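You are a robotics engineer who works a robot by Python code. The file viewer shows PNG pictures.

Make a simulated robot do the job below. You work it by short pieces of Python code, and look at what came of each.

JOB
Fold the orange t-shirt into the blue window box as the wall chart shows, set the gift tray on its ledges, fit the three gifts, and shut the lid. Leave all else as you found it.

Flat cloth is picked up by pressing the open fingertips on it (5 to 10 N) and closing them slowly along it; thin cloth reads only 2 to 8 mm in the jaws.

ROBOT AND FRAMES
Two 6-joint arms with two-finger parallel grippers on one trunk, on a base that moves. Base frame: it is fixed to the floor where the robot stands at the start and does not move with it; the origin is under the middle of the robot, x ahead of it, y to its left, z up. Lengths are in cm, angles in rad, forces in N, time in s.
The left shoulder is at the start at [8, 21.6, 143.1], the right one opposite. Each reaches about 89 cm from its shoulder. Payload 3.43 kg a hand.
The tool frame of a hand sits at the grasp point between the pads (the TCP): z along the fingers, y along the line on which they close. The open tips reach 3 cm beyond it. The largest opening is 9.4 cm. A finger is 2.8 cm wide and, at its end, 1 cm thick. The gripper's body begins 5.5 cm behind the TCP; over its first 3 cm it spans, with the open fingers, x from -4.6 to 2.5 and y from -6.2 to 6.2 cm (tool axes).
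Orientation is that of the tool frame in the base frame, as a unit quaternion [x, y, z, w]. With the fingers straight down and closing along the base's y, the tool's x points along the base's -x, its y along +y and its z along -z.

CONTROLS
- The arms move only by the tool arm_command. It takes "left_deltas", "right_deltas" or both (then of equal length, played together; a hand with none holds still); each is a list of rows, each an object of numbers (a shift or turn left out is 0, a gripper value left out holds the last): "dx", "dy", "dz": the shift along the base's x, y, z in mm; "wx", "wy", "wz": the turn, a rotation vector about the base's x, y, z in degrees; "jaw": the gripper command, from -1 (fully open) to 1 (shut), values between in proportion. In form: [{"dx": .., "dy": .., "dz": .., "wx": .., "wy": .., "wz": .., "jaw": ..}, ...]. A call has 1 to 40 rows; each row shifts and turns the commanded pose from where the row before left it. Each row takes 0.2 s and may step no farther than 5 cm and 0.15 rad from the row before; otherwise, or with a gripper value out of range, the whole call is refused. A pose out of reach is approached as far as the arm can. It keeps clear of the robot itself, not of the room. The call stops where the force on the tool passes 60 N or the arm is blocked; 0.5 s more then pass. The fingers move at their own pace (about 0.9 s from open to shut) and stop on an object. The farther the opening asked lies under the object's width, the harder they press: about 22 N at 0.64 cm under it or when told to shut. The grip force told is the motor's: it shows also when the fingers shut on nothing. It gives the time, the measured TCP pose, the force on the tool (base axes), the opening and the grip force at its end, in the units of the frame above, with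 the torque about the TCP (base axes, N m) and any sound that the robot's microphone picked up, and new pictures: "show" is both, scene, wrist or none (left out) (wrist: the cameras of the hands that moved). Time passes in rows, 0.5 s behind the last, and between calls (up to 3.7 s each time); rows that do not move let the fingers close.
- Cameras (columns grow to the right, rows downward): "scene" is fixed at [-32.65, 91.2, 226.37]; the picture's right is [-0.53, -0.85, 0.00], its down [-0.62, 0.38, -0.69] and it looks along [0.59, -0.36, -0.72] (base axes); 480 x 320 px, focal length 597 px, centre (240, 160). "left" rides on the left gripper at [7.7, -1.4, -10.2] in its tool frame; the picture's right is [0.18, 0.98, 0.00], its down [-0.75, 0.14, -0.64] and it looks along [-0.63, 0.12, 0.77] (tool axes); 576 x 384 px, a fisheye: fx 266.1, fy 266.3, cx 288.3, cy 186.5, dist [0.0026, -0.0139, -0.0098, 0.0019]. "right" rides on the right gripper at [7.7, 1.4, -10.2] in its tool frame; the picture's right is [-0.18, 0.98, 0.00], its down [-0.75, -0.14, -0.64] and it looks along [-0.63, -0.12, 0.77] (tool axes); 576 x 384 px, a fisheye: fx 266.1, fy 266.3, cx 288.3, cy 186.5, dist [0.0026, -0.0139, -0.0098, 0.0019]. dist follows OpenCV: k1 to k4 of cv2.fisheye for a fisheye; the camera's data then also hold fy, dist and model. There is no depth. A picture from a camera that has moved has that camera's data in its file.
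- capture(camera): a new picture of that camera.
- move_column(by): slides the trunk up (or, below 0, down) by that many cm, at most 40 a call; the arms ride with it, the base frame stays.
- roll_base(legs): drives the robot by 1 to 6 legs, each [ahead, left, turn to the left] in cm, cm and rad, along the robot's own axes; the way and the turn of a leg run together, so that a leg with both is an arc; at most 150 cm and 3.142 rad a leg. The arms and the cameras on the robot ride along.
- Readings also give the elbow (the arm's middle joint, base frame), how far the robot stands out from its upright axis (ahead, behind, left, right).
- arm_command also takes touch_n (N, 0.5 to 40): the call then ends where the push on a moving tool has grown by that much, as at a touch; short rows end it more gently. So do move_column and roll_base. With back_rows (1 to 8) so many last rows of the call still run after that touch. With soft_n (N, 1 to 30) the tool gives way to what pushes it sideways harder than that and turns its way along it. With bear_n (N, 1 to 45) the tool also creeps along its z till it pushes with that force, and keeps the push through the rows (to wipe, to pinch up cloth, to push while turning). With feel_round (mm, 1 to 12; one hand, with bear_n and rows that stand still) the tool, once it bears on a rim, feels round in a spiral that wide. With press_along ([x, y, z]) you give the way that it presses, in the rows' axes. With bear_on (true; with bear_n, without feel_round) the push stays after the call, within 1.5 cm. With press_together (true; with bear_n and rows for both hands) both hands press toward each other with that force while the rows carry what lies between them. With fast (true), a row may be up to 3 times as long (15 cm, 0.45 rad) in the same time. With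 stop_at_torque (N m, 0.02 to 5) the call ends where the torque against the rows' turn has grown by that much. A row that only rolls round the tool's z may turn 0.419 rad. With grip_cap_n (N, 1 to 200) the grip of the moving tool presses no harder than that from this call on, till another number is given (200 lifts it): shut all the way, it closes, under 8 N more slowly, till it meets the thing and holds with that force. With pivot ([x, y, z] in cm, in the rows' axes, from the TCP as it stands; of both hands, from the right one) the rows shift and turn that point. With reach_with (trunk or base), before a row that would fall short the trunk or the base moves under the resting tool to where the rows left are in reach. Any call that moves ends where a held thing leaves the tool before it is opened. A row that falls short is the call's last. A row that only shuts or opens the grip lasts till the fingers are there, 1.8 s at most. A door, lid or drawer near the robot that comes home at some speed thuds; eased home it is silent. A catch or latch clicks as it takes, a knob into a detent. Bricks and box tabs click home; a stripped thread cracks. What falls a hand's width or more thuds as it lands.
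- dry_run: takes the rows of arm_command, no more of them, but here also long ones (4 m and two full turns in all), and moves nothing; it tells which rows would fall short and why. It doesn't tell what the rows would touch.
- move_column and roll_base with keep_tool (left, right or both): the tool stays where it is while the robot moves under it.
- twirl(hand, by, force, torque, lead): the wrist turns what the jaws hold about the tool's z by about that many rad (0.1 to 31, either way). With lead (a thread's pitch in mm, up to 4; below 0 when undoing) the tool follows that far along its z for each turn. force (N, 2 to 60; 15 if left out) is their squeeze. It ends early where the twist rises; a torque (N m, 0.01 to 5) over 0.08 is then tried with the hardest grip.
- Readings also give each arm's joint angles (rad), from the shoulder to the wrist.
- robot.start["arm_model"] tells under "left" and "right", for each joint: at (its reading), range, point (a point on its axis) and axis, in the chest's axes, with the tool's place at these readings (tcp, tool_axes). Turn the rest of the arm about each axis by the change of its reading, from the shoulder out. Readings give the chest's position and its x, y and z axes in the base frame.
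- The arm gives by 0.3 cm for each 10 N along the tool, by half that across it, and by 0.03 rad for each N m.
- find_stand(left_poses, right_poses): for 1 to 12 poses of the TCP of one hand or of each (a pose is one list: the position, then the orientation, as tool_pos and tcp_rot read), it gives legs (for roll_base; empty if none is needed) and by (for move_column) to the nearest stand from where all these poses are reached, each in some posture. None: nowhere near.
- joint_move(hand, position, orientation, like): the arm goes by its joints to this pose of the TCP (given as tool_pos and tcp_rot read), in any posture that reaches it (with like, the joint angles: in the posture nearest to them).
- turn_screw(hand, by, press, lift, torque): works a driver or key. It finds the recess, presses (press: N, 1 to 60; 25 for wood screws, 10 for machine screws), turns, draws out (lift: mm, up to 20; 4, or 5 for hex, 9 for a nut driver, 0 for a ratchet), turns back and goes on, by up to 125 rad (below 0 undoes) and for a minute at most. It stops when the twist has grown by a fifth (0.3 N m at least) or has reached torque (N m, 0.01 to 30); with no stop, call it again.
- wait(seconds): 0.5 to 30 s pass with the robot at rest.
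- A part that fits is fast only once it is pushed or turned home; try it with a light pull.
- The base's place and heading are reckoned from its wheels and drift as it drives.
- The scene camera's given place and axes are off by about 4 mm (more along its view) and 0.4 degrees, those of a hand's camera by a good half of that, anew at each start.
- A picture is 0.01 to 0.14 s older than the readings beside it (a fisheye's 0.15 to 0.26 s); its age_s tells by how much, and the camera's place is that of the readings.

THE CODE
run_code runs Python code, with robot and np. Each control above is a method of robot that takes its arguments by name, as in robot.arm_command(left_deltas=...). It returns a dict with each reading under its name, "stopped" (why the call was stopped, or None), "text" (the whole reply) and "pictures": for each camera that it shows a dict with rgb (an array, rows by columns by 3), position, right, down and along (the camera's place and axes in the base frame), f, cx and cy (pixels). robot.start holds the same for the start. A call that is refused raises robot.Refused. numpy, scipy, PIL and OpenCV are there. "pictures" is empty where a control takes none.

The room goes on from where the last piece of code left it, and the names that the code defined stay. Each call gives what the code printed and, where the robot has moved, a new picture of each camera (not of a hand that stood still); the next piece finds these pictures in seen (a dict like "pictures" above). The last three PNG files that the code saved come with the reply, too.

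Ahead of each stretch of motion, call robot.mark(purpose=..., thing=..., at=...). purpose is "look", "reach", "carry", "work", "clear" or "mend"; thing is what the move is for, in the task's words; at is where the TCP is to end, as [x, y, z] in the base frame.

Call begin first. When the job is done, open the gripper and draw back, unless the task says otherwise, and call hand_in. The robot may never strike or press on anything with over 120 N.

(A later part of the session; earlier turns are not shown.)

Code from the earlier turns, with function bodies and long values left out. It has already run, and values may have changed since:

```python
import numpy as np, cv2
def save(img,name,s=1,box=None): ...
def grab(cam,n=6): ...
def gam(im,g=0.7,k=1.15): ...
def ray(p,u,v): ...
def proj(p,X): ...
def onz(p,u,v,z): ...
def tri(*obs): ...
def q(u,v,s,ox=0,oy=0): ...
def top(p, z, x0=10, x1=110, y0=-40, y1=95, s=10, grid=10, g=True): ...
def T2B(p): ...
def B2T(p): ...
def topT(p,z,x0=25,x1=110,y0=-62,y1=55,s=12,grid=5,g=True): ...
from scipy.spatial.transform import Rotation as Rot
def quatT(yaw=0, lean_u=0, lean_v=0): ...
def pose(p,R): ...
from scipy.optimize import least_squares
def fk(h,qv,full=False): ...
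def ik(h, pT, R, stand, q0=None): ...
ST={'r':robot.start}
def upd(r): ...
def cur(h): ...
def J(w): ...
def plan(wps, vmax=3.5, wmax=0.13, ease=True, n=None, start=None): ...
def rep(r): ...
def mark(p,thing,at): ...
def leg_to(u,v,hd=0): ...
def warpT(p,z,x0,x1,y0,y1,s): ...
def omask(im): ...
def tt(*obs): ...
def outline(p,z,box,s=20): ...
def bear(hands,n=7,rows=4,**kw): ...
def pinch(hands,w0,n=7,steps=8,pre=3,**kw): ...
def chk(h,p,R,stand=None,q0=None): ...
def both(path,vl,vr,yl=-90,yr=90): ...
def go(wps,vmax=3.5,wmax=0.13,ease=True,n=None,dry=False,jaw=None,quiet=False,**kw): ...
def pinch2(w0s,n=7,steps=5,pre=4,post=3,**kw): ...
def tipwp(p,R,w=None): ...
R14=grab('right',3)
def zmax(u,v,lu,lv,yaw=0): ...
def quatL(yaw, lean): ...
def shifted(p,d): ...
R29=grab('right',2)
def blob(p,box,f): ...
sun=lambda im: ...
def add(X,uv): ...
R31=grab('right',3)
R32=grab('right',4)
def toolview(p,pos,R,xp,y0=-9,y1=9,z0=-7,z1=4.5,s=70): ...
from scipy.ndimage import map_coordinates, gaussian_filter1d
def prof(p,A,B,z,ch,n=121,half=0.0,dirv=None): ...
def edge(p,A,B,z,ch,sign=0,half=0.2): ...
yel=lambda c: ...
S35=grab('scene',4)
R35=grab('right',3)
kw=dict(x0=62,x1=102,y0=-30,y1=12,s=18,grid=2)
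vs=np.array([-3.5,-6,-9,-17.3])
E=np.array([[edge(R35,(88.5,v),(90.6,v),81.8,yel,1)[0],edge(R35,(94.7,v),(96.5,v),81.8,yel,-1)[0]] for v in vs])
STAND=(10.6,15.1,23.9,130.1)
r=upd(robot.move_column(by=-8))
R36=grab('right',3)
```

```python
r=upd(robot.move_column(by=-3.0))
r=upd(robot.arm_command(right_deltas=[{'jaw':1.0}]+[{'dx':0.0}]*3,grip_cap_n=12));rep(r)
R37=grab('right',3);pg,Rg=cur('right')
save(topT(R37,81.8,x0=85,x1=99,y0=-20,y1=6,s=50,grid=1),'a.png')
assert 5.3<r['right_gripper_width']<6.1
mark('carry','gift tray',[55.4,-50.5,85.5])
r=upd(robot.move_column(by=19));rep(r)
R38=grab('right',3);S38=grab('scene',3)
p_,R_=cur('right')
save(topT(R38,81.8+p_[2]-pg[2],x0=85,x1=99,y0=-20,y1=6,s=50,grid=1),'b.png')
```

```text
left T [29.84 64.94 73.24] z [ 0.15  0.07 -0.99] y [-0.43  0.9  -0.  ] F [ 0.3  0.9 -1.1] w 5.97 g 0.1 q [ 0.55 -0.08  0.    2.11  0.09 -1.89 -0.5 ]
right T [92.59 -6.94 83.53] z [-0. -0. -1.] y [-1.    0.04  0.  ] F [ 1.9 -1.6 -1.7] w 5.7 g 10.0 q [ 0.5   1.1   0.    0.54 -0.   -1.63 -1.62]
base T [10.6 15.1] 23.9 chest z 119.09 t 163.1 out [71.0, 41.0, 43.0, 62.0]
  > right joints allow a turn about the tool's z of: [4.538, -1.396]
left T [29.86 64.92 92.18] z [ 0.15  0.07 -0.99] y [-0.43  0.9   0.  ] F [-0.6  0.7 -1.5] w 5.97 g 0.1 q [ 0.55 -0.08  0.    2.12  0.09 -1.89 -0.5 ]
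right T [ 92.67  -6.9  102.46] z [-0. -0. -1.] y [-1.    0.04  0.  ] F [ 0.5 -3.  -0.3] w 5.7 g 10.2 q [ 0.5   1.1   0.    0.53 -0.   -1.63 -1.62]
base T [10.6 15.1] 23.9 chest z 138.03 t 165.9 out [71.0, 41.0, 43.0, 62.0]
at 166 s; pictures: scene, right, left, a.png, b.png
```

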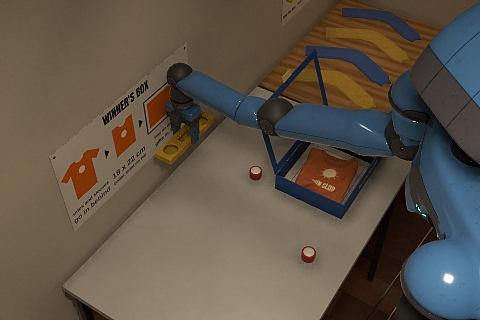

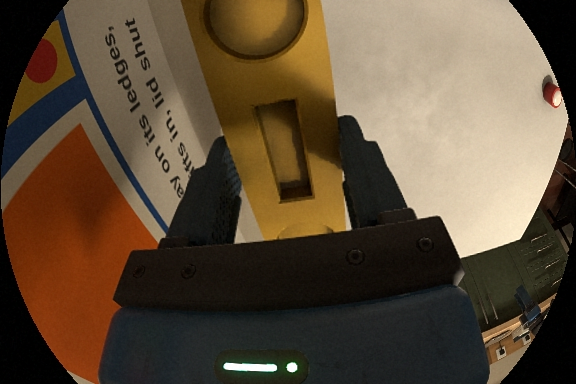

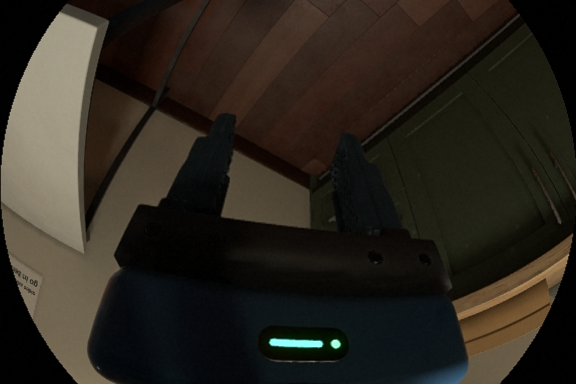

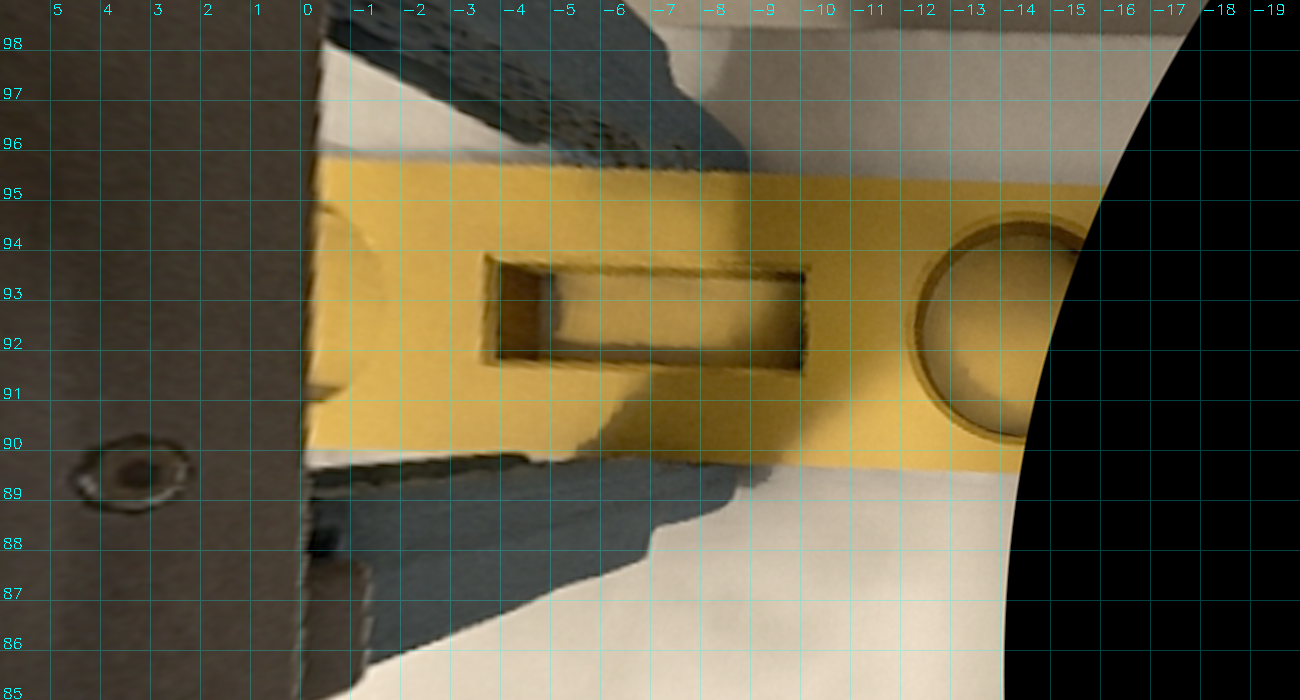

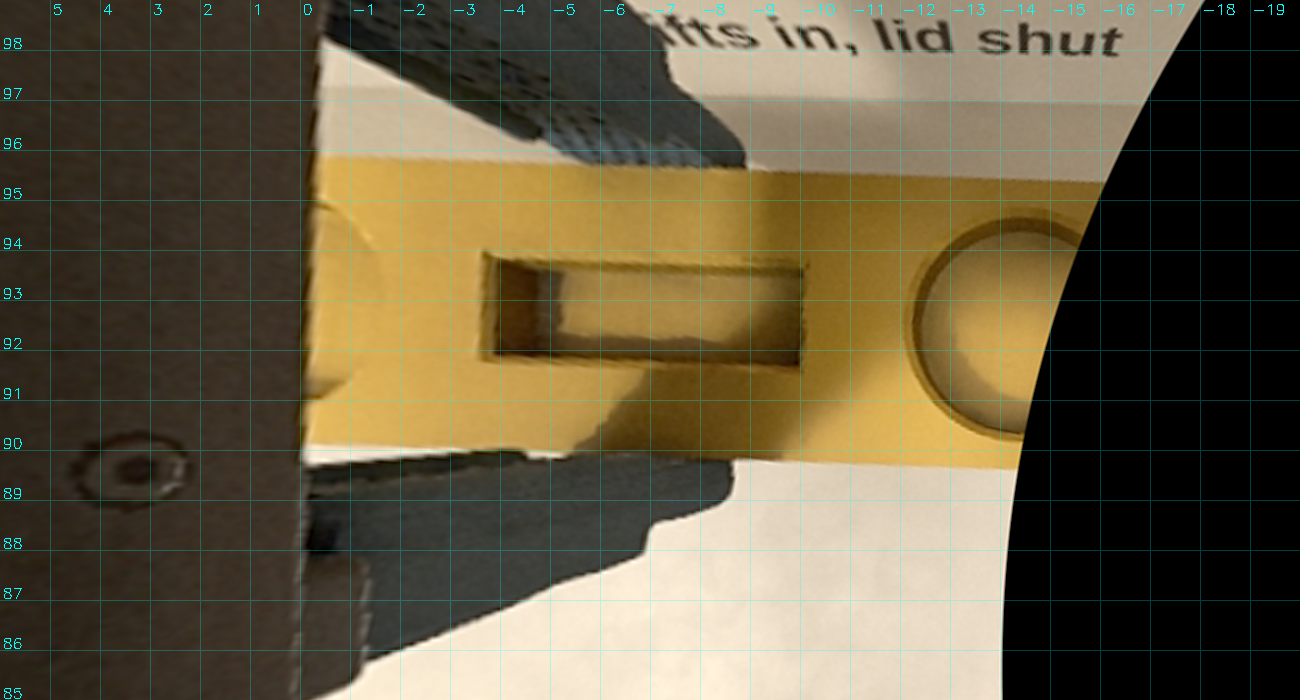

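```python
STAND=(10.6,15.1,23.9,138.0)
W={'right':[([78,-1,98],quatT(86)),([63,-2,93.5],quatL(76,6)),([54.5,-15,92.5],quatL(50,9)),([52.5,-33,92.5],quatL(18,4)),([54.3,-50.4,91.8],quatT(-1.2))]}
r=go(W,vmax=3.3)
r=upd(robot.wait(seconds=0.5))
R39=grab('right',4);S39=grab('scene',4)
save(gam(R39['rgb']),'a.png',2.4)
save(gam(S39['rgb']),'s.png',8,(270,70,410,220))
save(np.hstack([topT(R39,80.3,x0=42,x1=72,y0=-60,y1=-34,s=28,grid=1),topT(R39,86.7,x0=42,x1=72,y0=-60,y1=-34,s=28,grid=1)]),'b.png')
```

```text
Traceback (most recent call last):
  File "code59", line 4, in <module>
    r=go(W,vmax=3.3)
  File "code22", line 11, in go
    if 'every row is in reach' not in d: raise RuntimeError(d)
                                         ^^^^^^^^^^^^^^^^^^^^^
RuntimeError: right hand would fall short: row 7, 9 (row 7: joint 5 at its end (1 is at the shoulder); short by 3.3 cm and 0.035 rad; another posture of the arm reaches the last pose; with reach_with the robot looks for a place from which the rows are in reach)
at 166 s; pictures: scene
```

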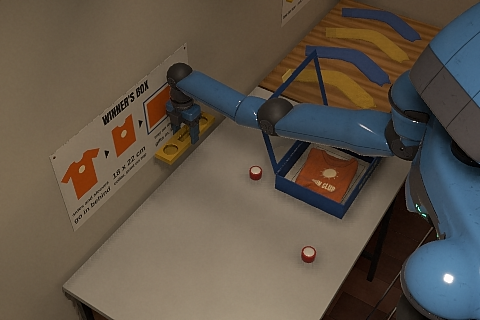

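```python
W={'right':[([78,-1,96],quatL(86,4)),([63,-2,92.5],quatL(76,10)),([54.5,-15,92.3],quatL(50,12)),([52.5,-33,92.3],quatL(18,6)),([54.3,-50.4,91.8],quatT(-1.2))]}
r=go(W,vmax=3.3)
r=upd(robot.wait(seconds=0.5))
R39=grab('right',4);S39=grab('scene',4)
save(gam(R39['rgb']),'a.png',2.4)
save(gam(S39['rgb']),'s.png',8,(270,70,410,220))
save(np.hstack([topT(R39,80.3,x0=42,x1=72,y0=-60,y1=-34,s=28,grid=1),topT(R39,86.7,x0=42,x1=72,y0=-60,y1=-34,s=28,grid=1)]),'b.png')
```

```text
left T [29.81 64.97 92.24] z [ 0.15  0.07 -0.99] y [-0.43  0.9  -0.  ] F [-0.7  1.  -1.8] w 5.97 g 0.0 q [ 0.55 -0.08  0.    2.12  0.09 -1.89 -0.5 ]
right T [ 54.14 -50.36  91.94] z [ 0. -0. -1.] y [ 0.02  1.   -0.  ] F [ 0.4 -1.7 -1.2] w 5.7 g 9.5 q [ 1.48  0.62  0.    1.12  0.   -1.74 -1.04]
base T [10.6 15.1] 23.9 chest z 138.03 t 172.0 out [41.0, 41.0, 43.0, 83.0]
  > right joints allow a turn about the tool's z of: [4.014, -1.92]
at 172 s; pictures: scene, right, a.png, s.png, b.png
```

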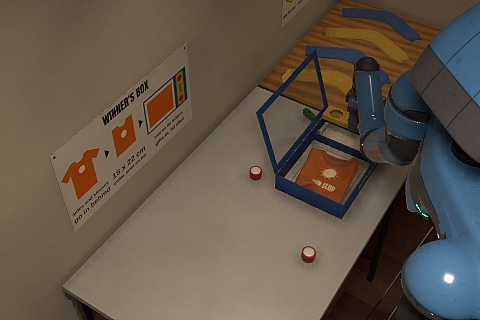

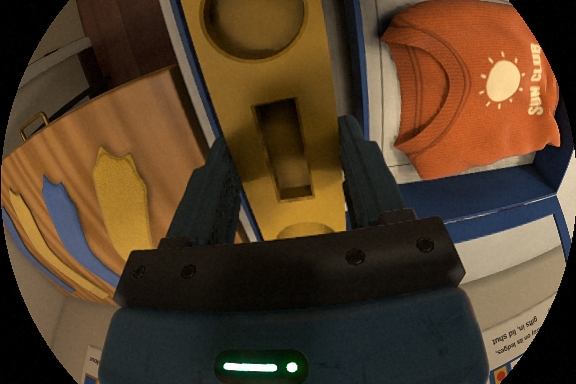

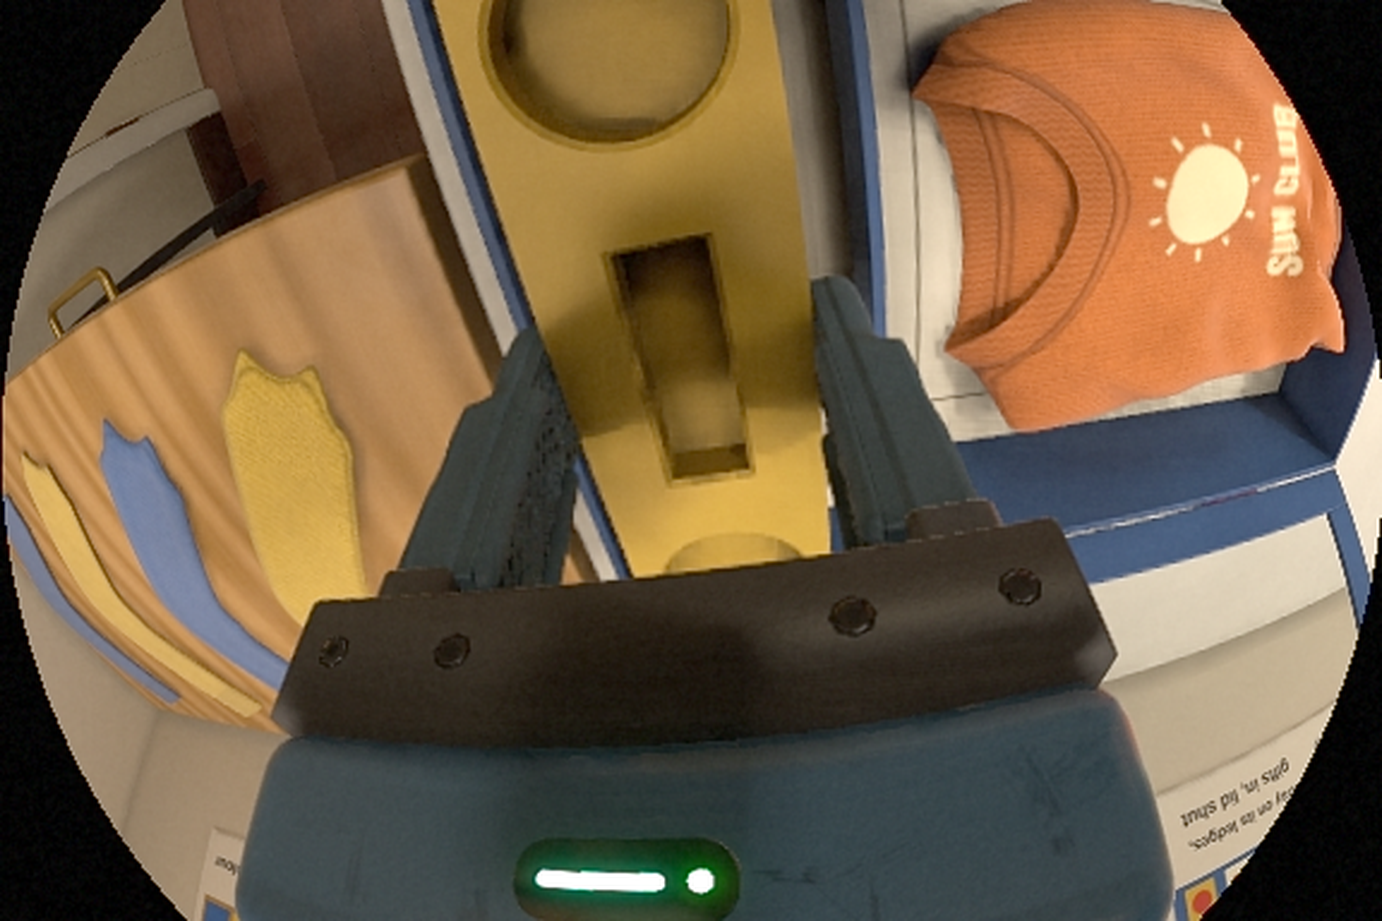

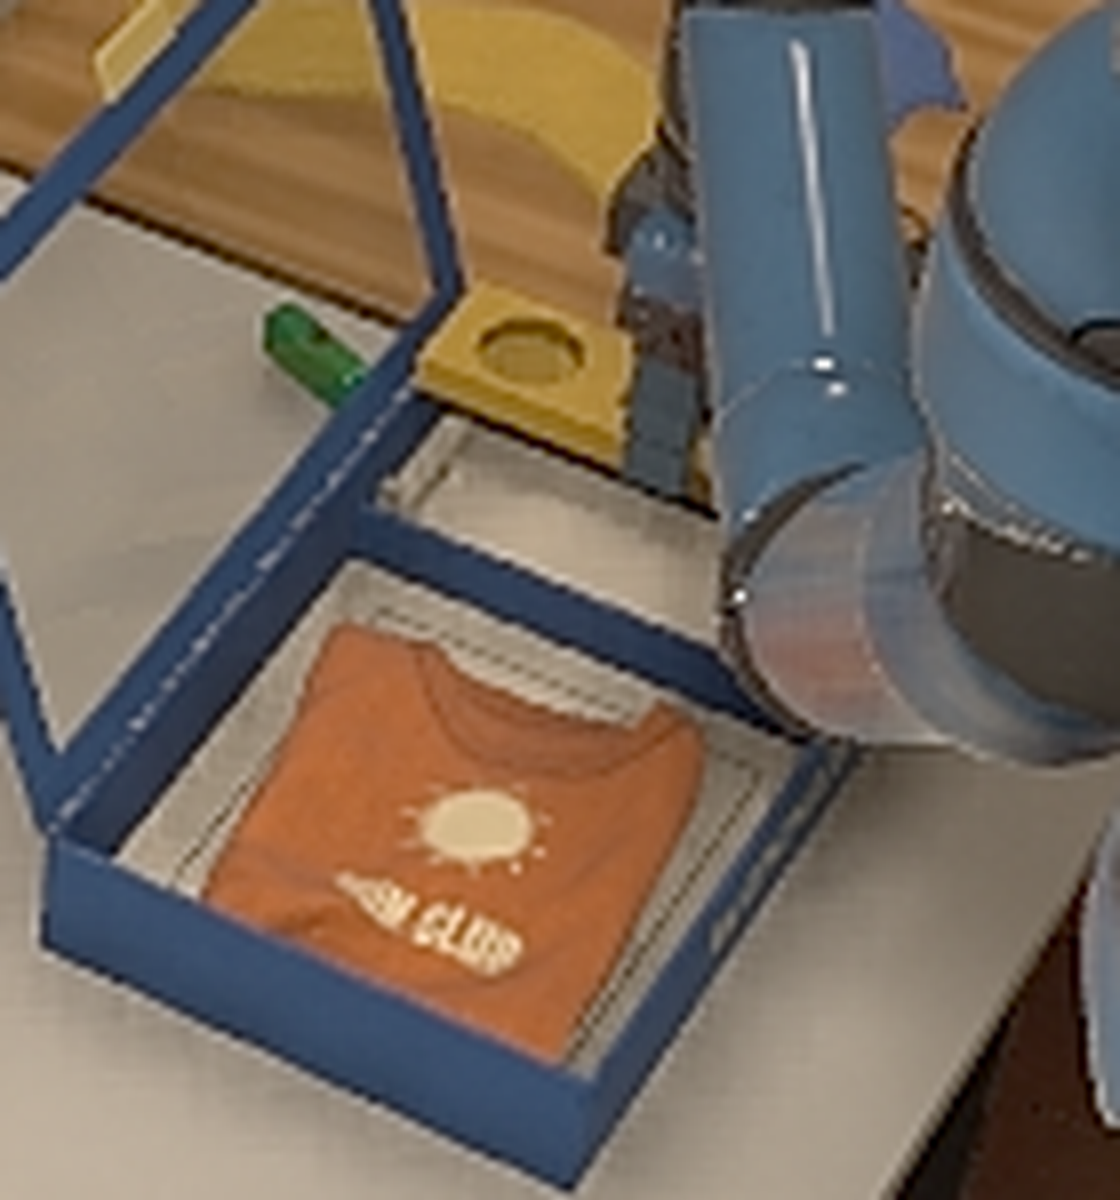

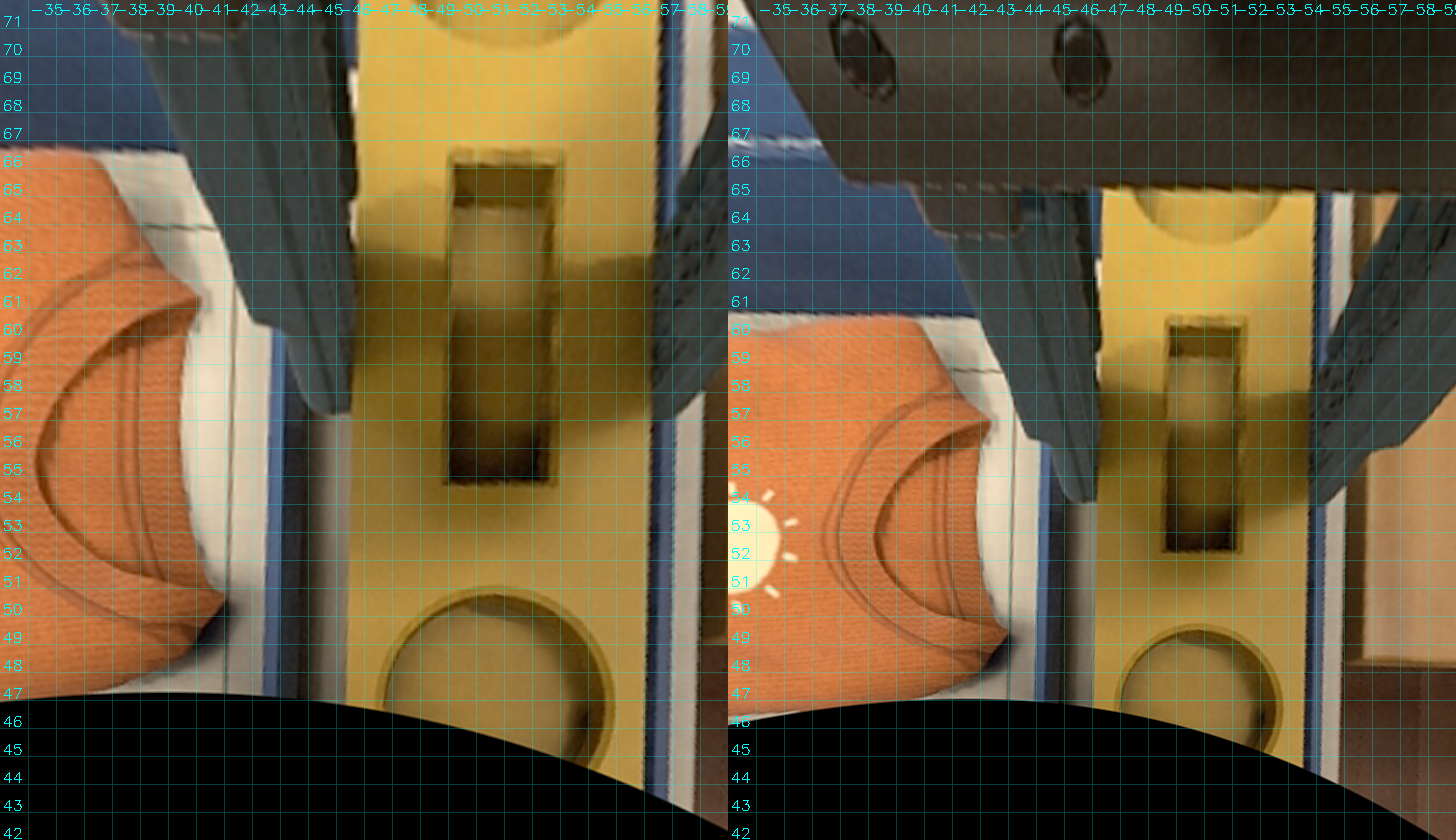

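```python
lum=lambda c:c.sum(-1)
def dark(p,A,B,z):
    Pn,f=prof(p,A,B,z,lum,half=0.4);f=gaussian_filter1d(f,2);i=np.argmin(f[5:-5])+5;return Pn[i]
print('line',[dark(R39,(u,-41.6),(u,-42.9),80.3)[1].round(2) for u in (48,53,56,59)],'far',dark(R39,(63,-40.6),(65,-40.6),80.3),'wall',edge(R39,(65.6,-39),(67.6,-39),80.3,lum))
print('old',[dark(R14,(u,-41.2),(u,-42.5),80.3)[1].round(2) for u in (48,53,56,59)],'far',dark(R14,(63.4,-39.5),(65.4,-39.5),80.3),'wall',edge(R14,(66,-39),(68,-39),80.3,lum))
r=go({'right':[([54.75,-50.15,90.9],quatT(-1.2))]},vmax=1.0,quiet=True)
r=go({'right':[([54.75,-50.15,85.1],quatT(-1.2))]},vmax=0.5,touch_n=5)
R40=grab('right',3);S40=grab('scene',4)
save(gam(R40['rgb']),'a.png',2.4)
save(gam(S40['rgb']),'s.png',8,(270,70,410,220))
```

```text
line [np.float64(-42.07), np.float64(-42.18), np.float64(-42.25), np.float64(-42.34)] far [ 63.85 -40.6 ] wall [ 66.56 -39.  ]
old [np.float64(-41.76), np.float64(-41.8), np.float64(-41.83), np.float64(-41.84)] far [ 64.32 -39.5 ] wall [ 67.02 -39.  ]
STOPPED stopped in row 8 (right hand): the force on the tool changed by as much as was asked; the commanded pose now lies on the row's line, as far along as the tool got
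left T [29.8  64.97 92.24] z [ 0.15  0.07 -0.99] y [-0.43  0.9  -0.  ] F [-0.5  0.4 -2.2] w 5.97 g 0.0 q [ 0.55 -0.08  0.    2.12  0.09 -1.89 -0.5 ]
right T [ 54.84 -50.2   88.5 ] z [ 0.  0. -1.] y [0.02 1.   0.  ] F [ 0.8 -2.9  1. ] w 5.7 g 10.3 q [ 1.48  0.63  0.    1.    0.   -1.63 -1.03]
base T [10.6 15.1] 23.9 chest z 138.03 t 175.9 out [41.0, 41.0, 43.0, 83.0]
  > right joints allow a turn about the tool's z of: [4.014, -1.92]
  > stopped in row 8 (right hand): the force on the tool changed by as much as was asked; the commanded pose now lies on the row's line, as far along as the tool got
at 176 s; pictures: scene, right, a.png, s.png
```

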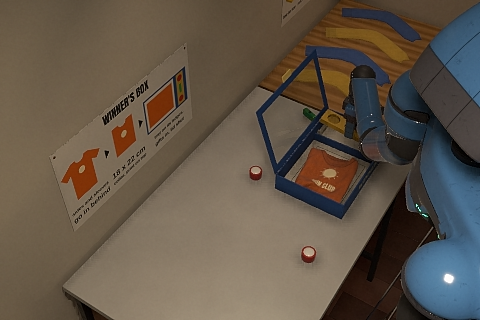

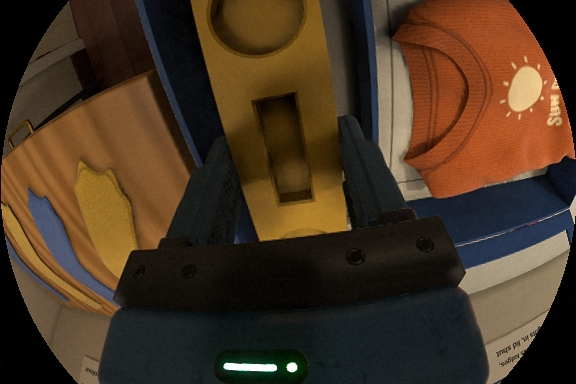

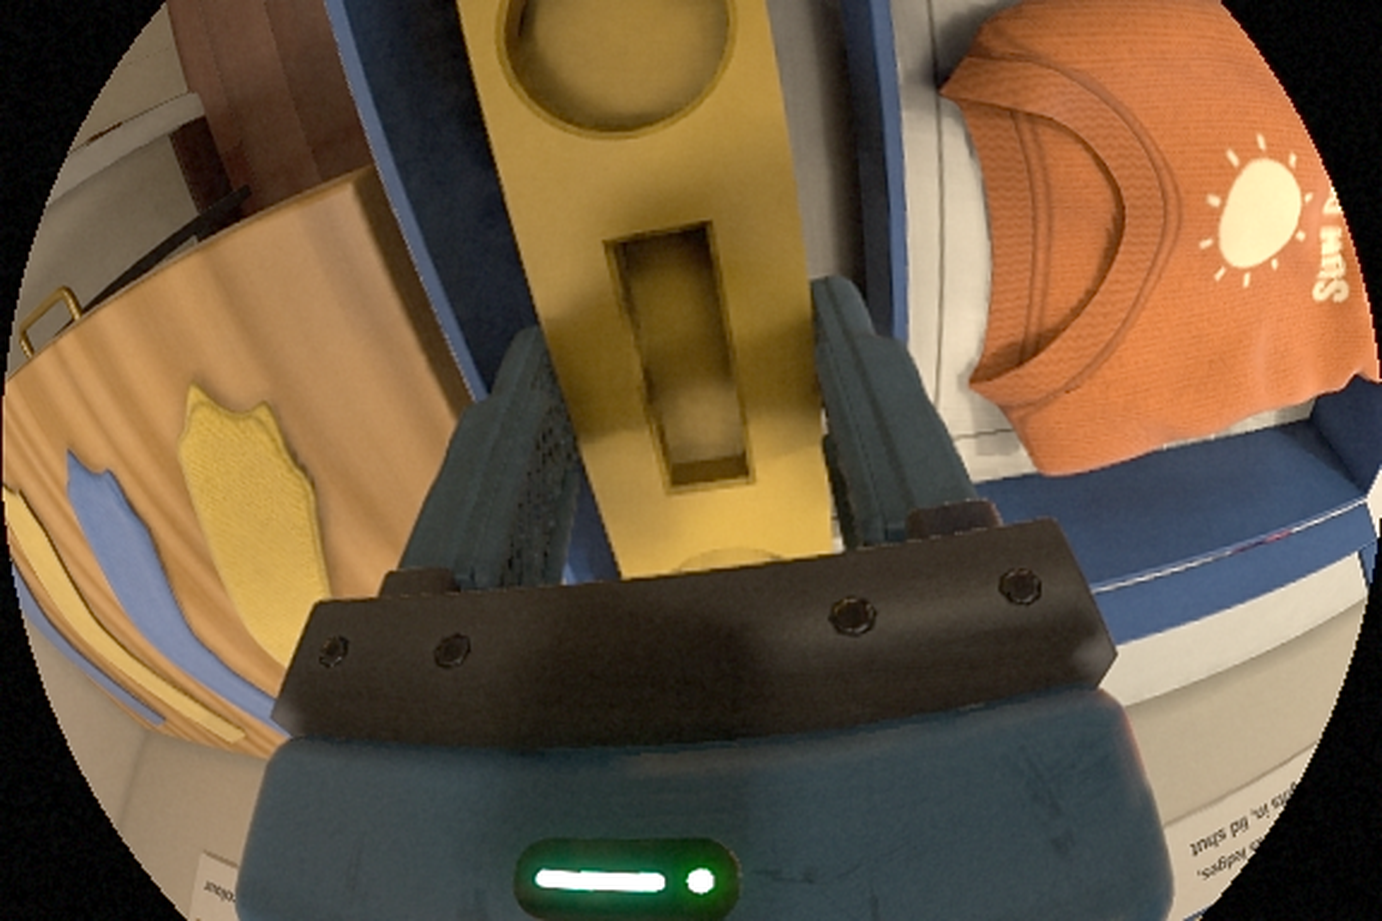

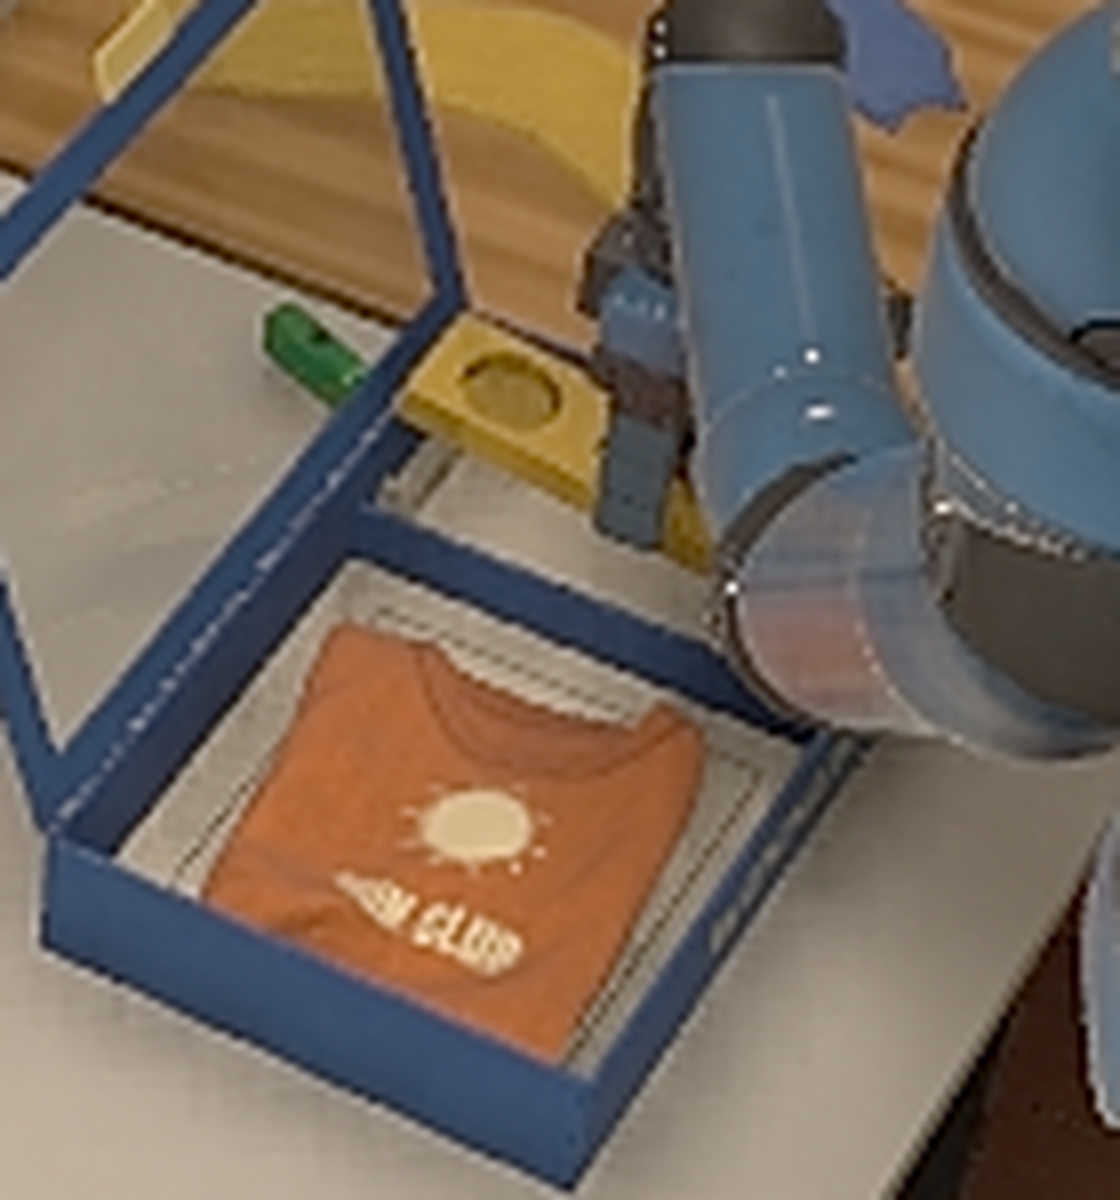

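```python
p40,R40r=cur('right')
def toolpt(p,pos,R,uv,zt):
    o,d=ray(p,*uv);o=R.inv().apply(o-T2B(pos));d=R.inv().apply(d);return o+d*(zt-o[2])/d[2]
obs=[((604,241),(3.2,-1.1)),((711,221),(3.2,1.1)),((666,493),(-3.2,-1.1)),((755,484),(-3.2,1.1)),((622,140),(5.15,0))]
obs0=[((603,251),(3.2,-1.1)),((712,232),(3.2,1.1)),((665,484),(-3.2,-1.1)),((755,476),(-3.2,1.1)),((612,152),(5.15,0))]
for nm,ob in (('before',obs0),('after',obs)):
    def f(x):
        out=[]
        for uv,(a,b) in ob:
            Pt=Rot.from_rotvec([0,x[2],0]).apply([a,b*x[4],0])+[x[0],x[3],x[1]]
            out+=list(proj(R40,T2B(p40)+R40r.apply(Pt))-np.array(q(*uv,2.4)))
        return out+[(x[4]-1)*5]
    s=least_squares(f,[0,1.73,0,0,1]);print(nm,s.x,np.degrees(s.x[2]),np.abs(s.fun).max())
print('line',[dark(R40,(u,-41.6),(u,-42.9),80.3)[1].round(2) for u in (49,53,56,59)],'far',dark(R40,(63,-40.9),(65,-40.9),80.3),'wall',edge(R40,(65.6,-39.5),(67.6,-39.5),80.3,lum))
save(np.hstack([gam(S39['rgb'][95:140,310:355]),gam(S40['rgb'][95:140,310:355])]),'s.png',16)
```

```text
before [ 0.36  1.1   0.08 -0.14  0.96] 4.824292671642803 5.634394198477196
after [ 0.33  1.28 -0.06 -0.13  0.97] -3.607512169373144 3.7666419092794854
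line [np.float64(-41.65), np.float64(-42.2), np.float64(-42.27), np.float64(-42.35)] far [ 63.9 -40.9] wall [ 66.63 -39.5 ]
at 176 s; pictures: s.png
```

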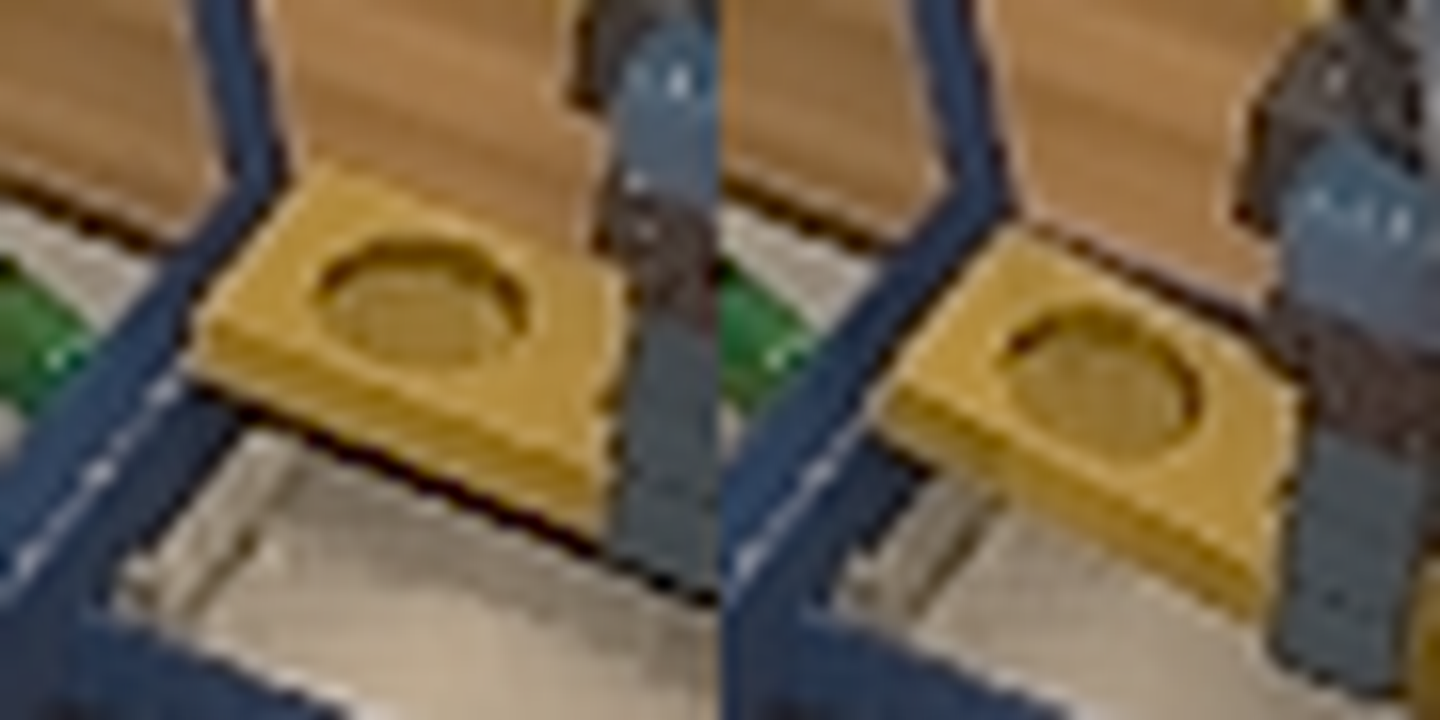

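```python
mark('mend','gift tray',[54.35,-50.17,85.4])
r=go({'right':[([54.35,-50.17,88.6],quatT(-1.2))]},n=2,quiet=True)
r=go({'right':[([54.35,-50.17,86.9],quatT(-1.2))]},vmax=0.5,touch_n=7)
R41=grab('right',3);S41=grab('scene',4)
save(gam(R41['rgb']),'a.png',2.4)
save(gam(S41['rgb'][95:160,305:375]),'s.png',14)
```

```text
left T [29.81 64.98 92.24] z [ 0.15  0.07 -0.99] y [-0.43  0.9  -0.  ] F [-0.3  0.4 -2.1] w 5.97 g 0.1 q [ 0.55 -0.08  0.    2.12  0.09 -1.89 -0.5 ]
right T [ 54.35 -50.2   86.92] z [-0.01 -0.   -1.  ] y [ 0.02  1.   -0.  ] F [ 1.2 -2.   2.7] w 5.74 g 11.4 q [ 1.48  0.63  0.    0.95 -0.   -1.58 -1.04]
base T [10.6 15.1] 24.0 chest z 138.03 t 178.3 out [41.0, 41.0, 43.0, 83.0]
  > right joints allow a turn about the tool's z of: [4.014, -1.92]
at 178 s; pictures: scene, right, a.png, s.png
```

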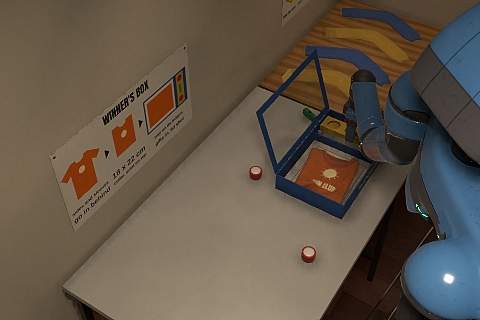

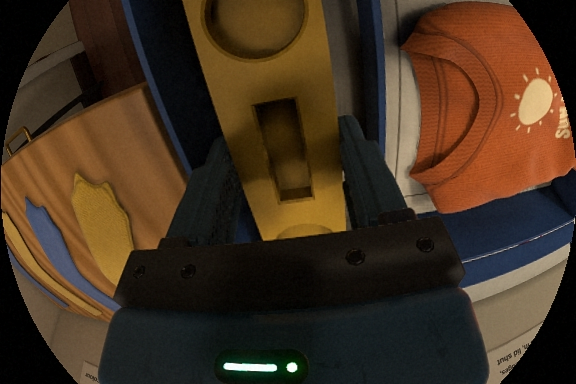

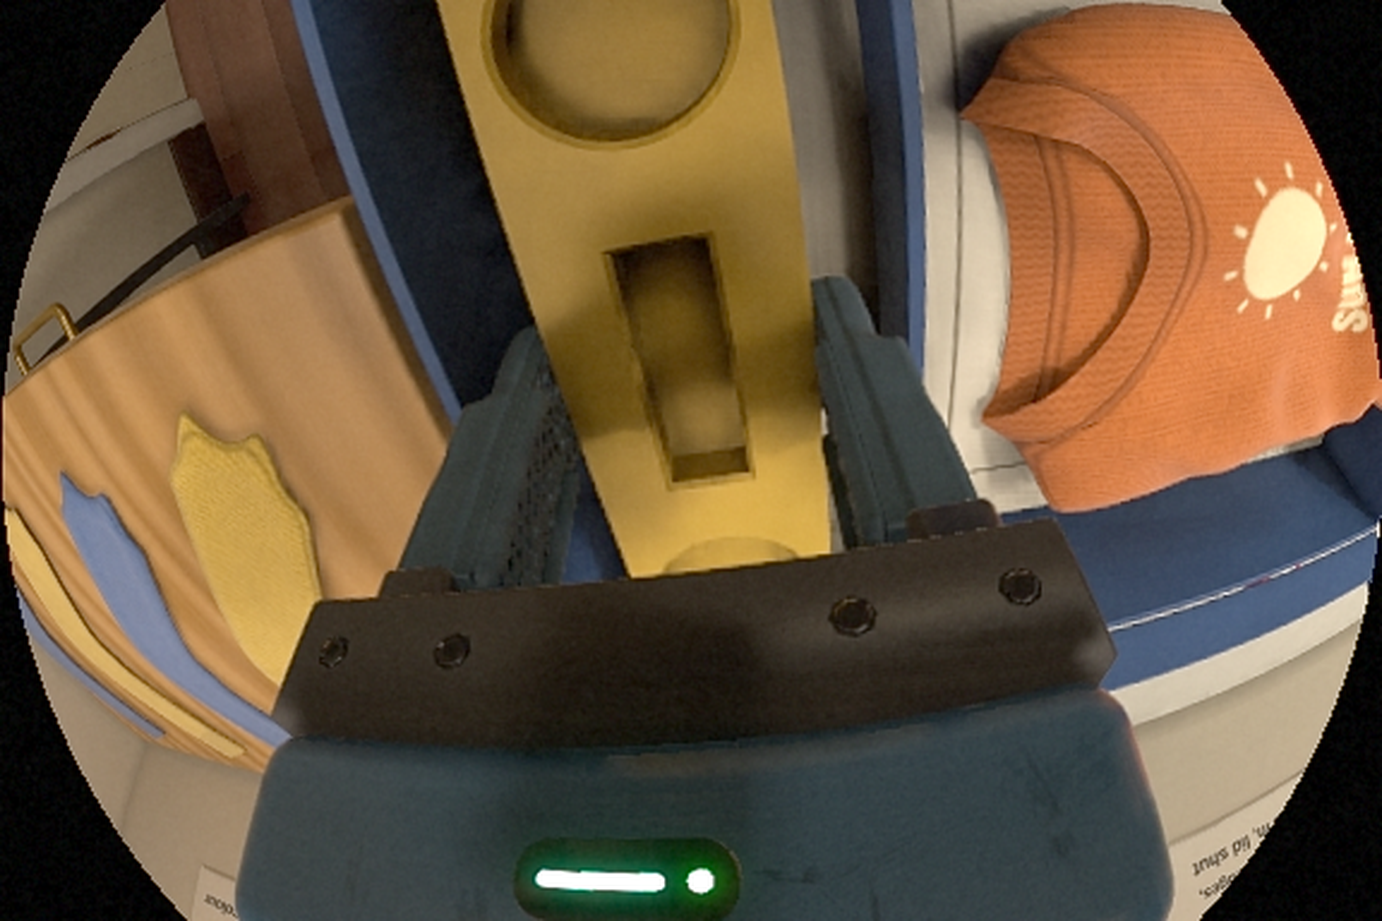

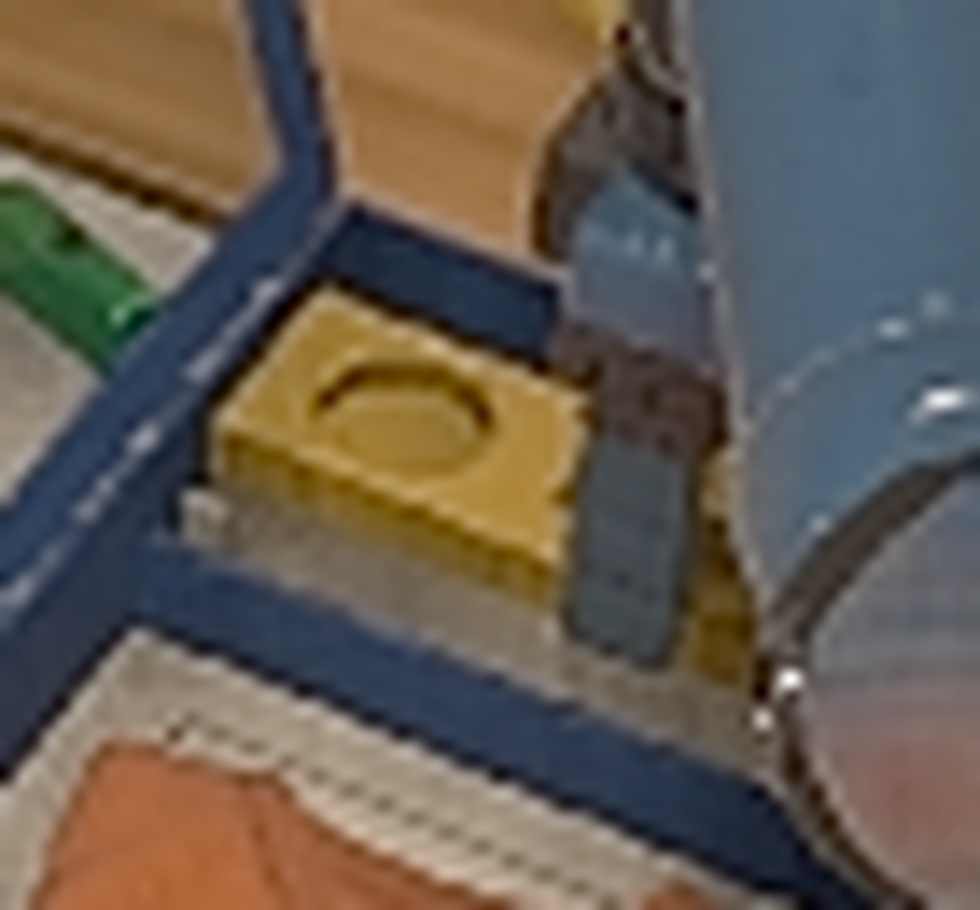

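```python
print('line',[dark(R41,(u,-41.7),(u,-42.9),80.3)[1].round(2) for u in (53,56,59)],'far',dark(R41,(63,-41.3),(65,-41.3),80.3))
p41,_=cur('right');zt=p41[2]-1.73
for u in (48,51,53): print(u,'tray L',edge(R41,(u,-46.6),(u,-48.2),zt,yel)[1].round(2),'tray R',edge(R41,(u,-52.3),(u,-53.9),zt,yel)[1].round(2))
save(np.hstack([topT(R41,zt,x0=44,x1=64,y0=-58,y1=-41,s=42,grid=1),topT(R41,83.4,x0=44,x1=64,y0=-58,y1=-41,s=42,grid=1)]),'b.png')
print(ST['r']['right_ft_torque'])
# posts by triangulation in the old frame
def c_(x,y,ox,oy): return q(x,y,7,ox,oy)
for nm,a,b in (('near right post top',(R14,c_(135,305,60,0)),(R29,c_(180,1150-840,15,35))),('far right post top',(R14,c_(782-630,272,135,140)),(R29,c_(808-630,1103-840,85,170))),('near left post top',(R14,c_(448,110,60,0)),(R29,c_(338,1012-840,15,35)))):
    X,e=tri((a[0],*a[1]),(b[0],*b[1]));print(nm,B2T(X),e)
```

```text
line [np.float64(-42.23), np.float64(-42.31), np.float64(-42.4)] far [ 64.92 -41.3 ]
48 tray L -47.27 tray R -53.21
51 tray L -47.37 tray R -53.29
53 tray L -47.32 tray R -53.27
[-0.01, 0.47, 0.24]
near right post top [ 44.46 -52.59  83.53] [0.0, 0.0]
far right post top [ 66.1  -52.72  83.44] [0.01, 0.01]
near left post top [ 44.48 -45.62  83.73] [0.03, 0.03]
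at 178 s; pictures: b.png
```

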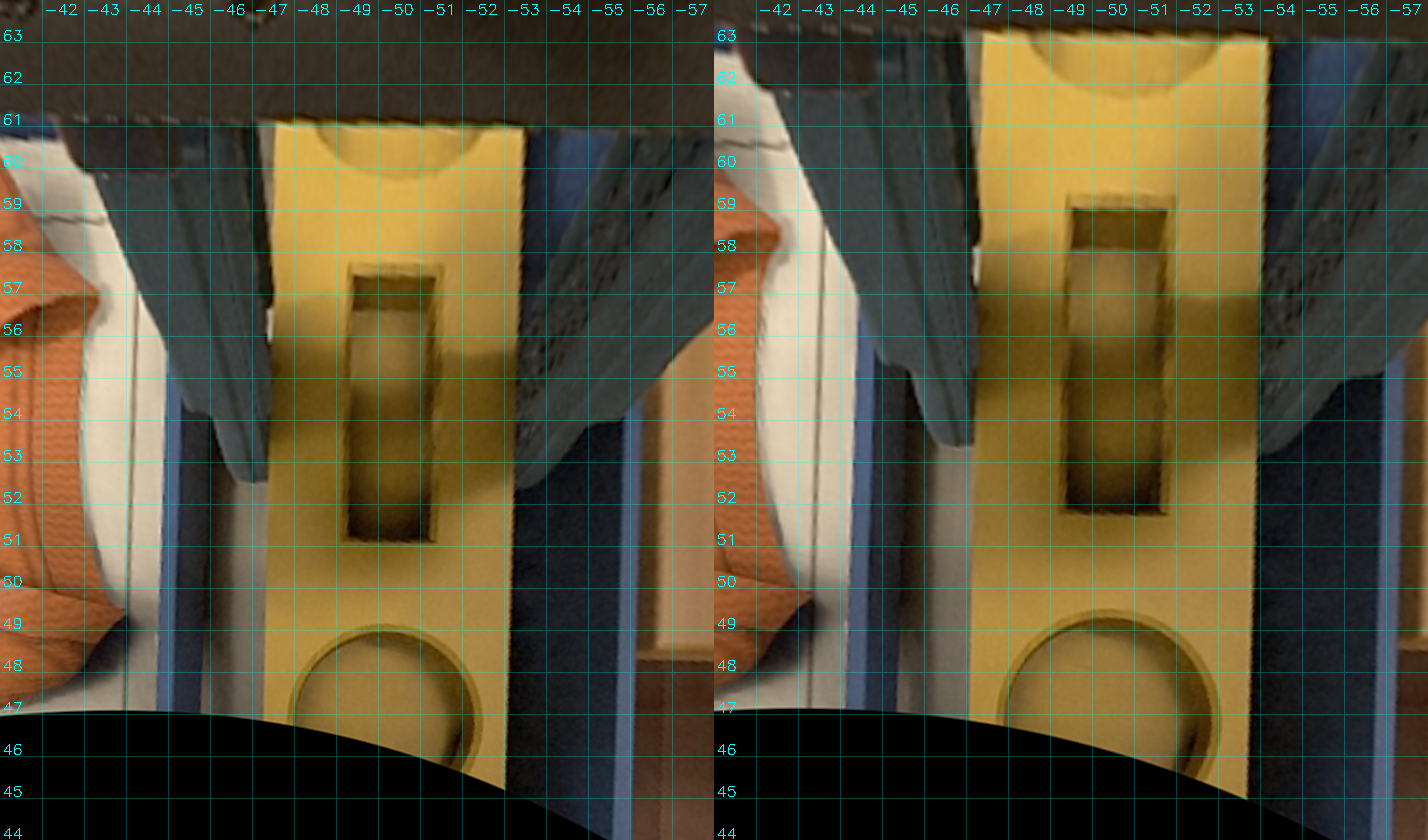

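```python
r=go({'right':[([54.35,-50.1,87.2],quatT(-1.3)),([54.35,-49.65,87.2],quatT(-1.3))]},n=3,quiet=True)
mark('carry','gift tray',[54.35,-49.65,85.6])
r=go({'right':[([54.35,-49.65,85.3],quatT(-1.3))]},vmax=0.3,touch_n=6)
R42=grab('right',3);S42=grab('scene',4)
save(gam(R42['rgb']),'a.png',2.4)
save(gam(S42['rgb'][95:160,305:375]),'s.png',14)
```

```text
STOPPED stopped in row 7 (right hand): the force on the tool changed by as much as was asked; the commanded pose now lies on the row's line, as far along as the tool got
left T [29.8  64.99 92.24] z [ 0.15  0.07 -0.99] y [-0.43  0.9  -0.  ] F [-1.   1.4 -1.6] w 5.97 g 0.1 q [ 0.55 -0.08  0.    2.12  0.09 -1.89 -0.5 ]
right T [ 54.34 -49.64  86.24] z [ 0.01  0.   -1.  ] y [0.02 1.   0.  ] F [ 1.4 -3.8  1.9] w 5.7 g 11.3 q [ 1.48  0.61  0.    0.96  0.   -1.57 -1.04]
base T [10.6 15.1] 24.0 chest z 138.03 t 181.2 out [41.0, 41.0, 43.0, 82.0]
  > right joints allow a turn about the tool's z of: [4.014, -1.92]
  > stopped in row 7 (right hand): the force on the tool changed by as much as was asked; the commanded pose now lies on the row's line, as far along as the tool got
at 181 s; pictures: scene, right, a.png, s.png
```

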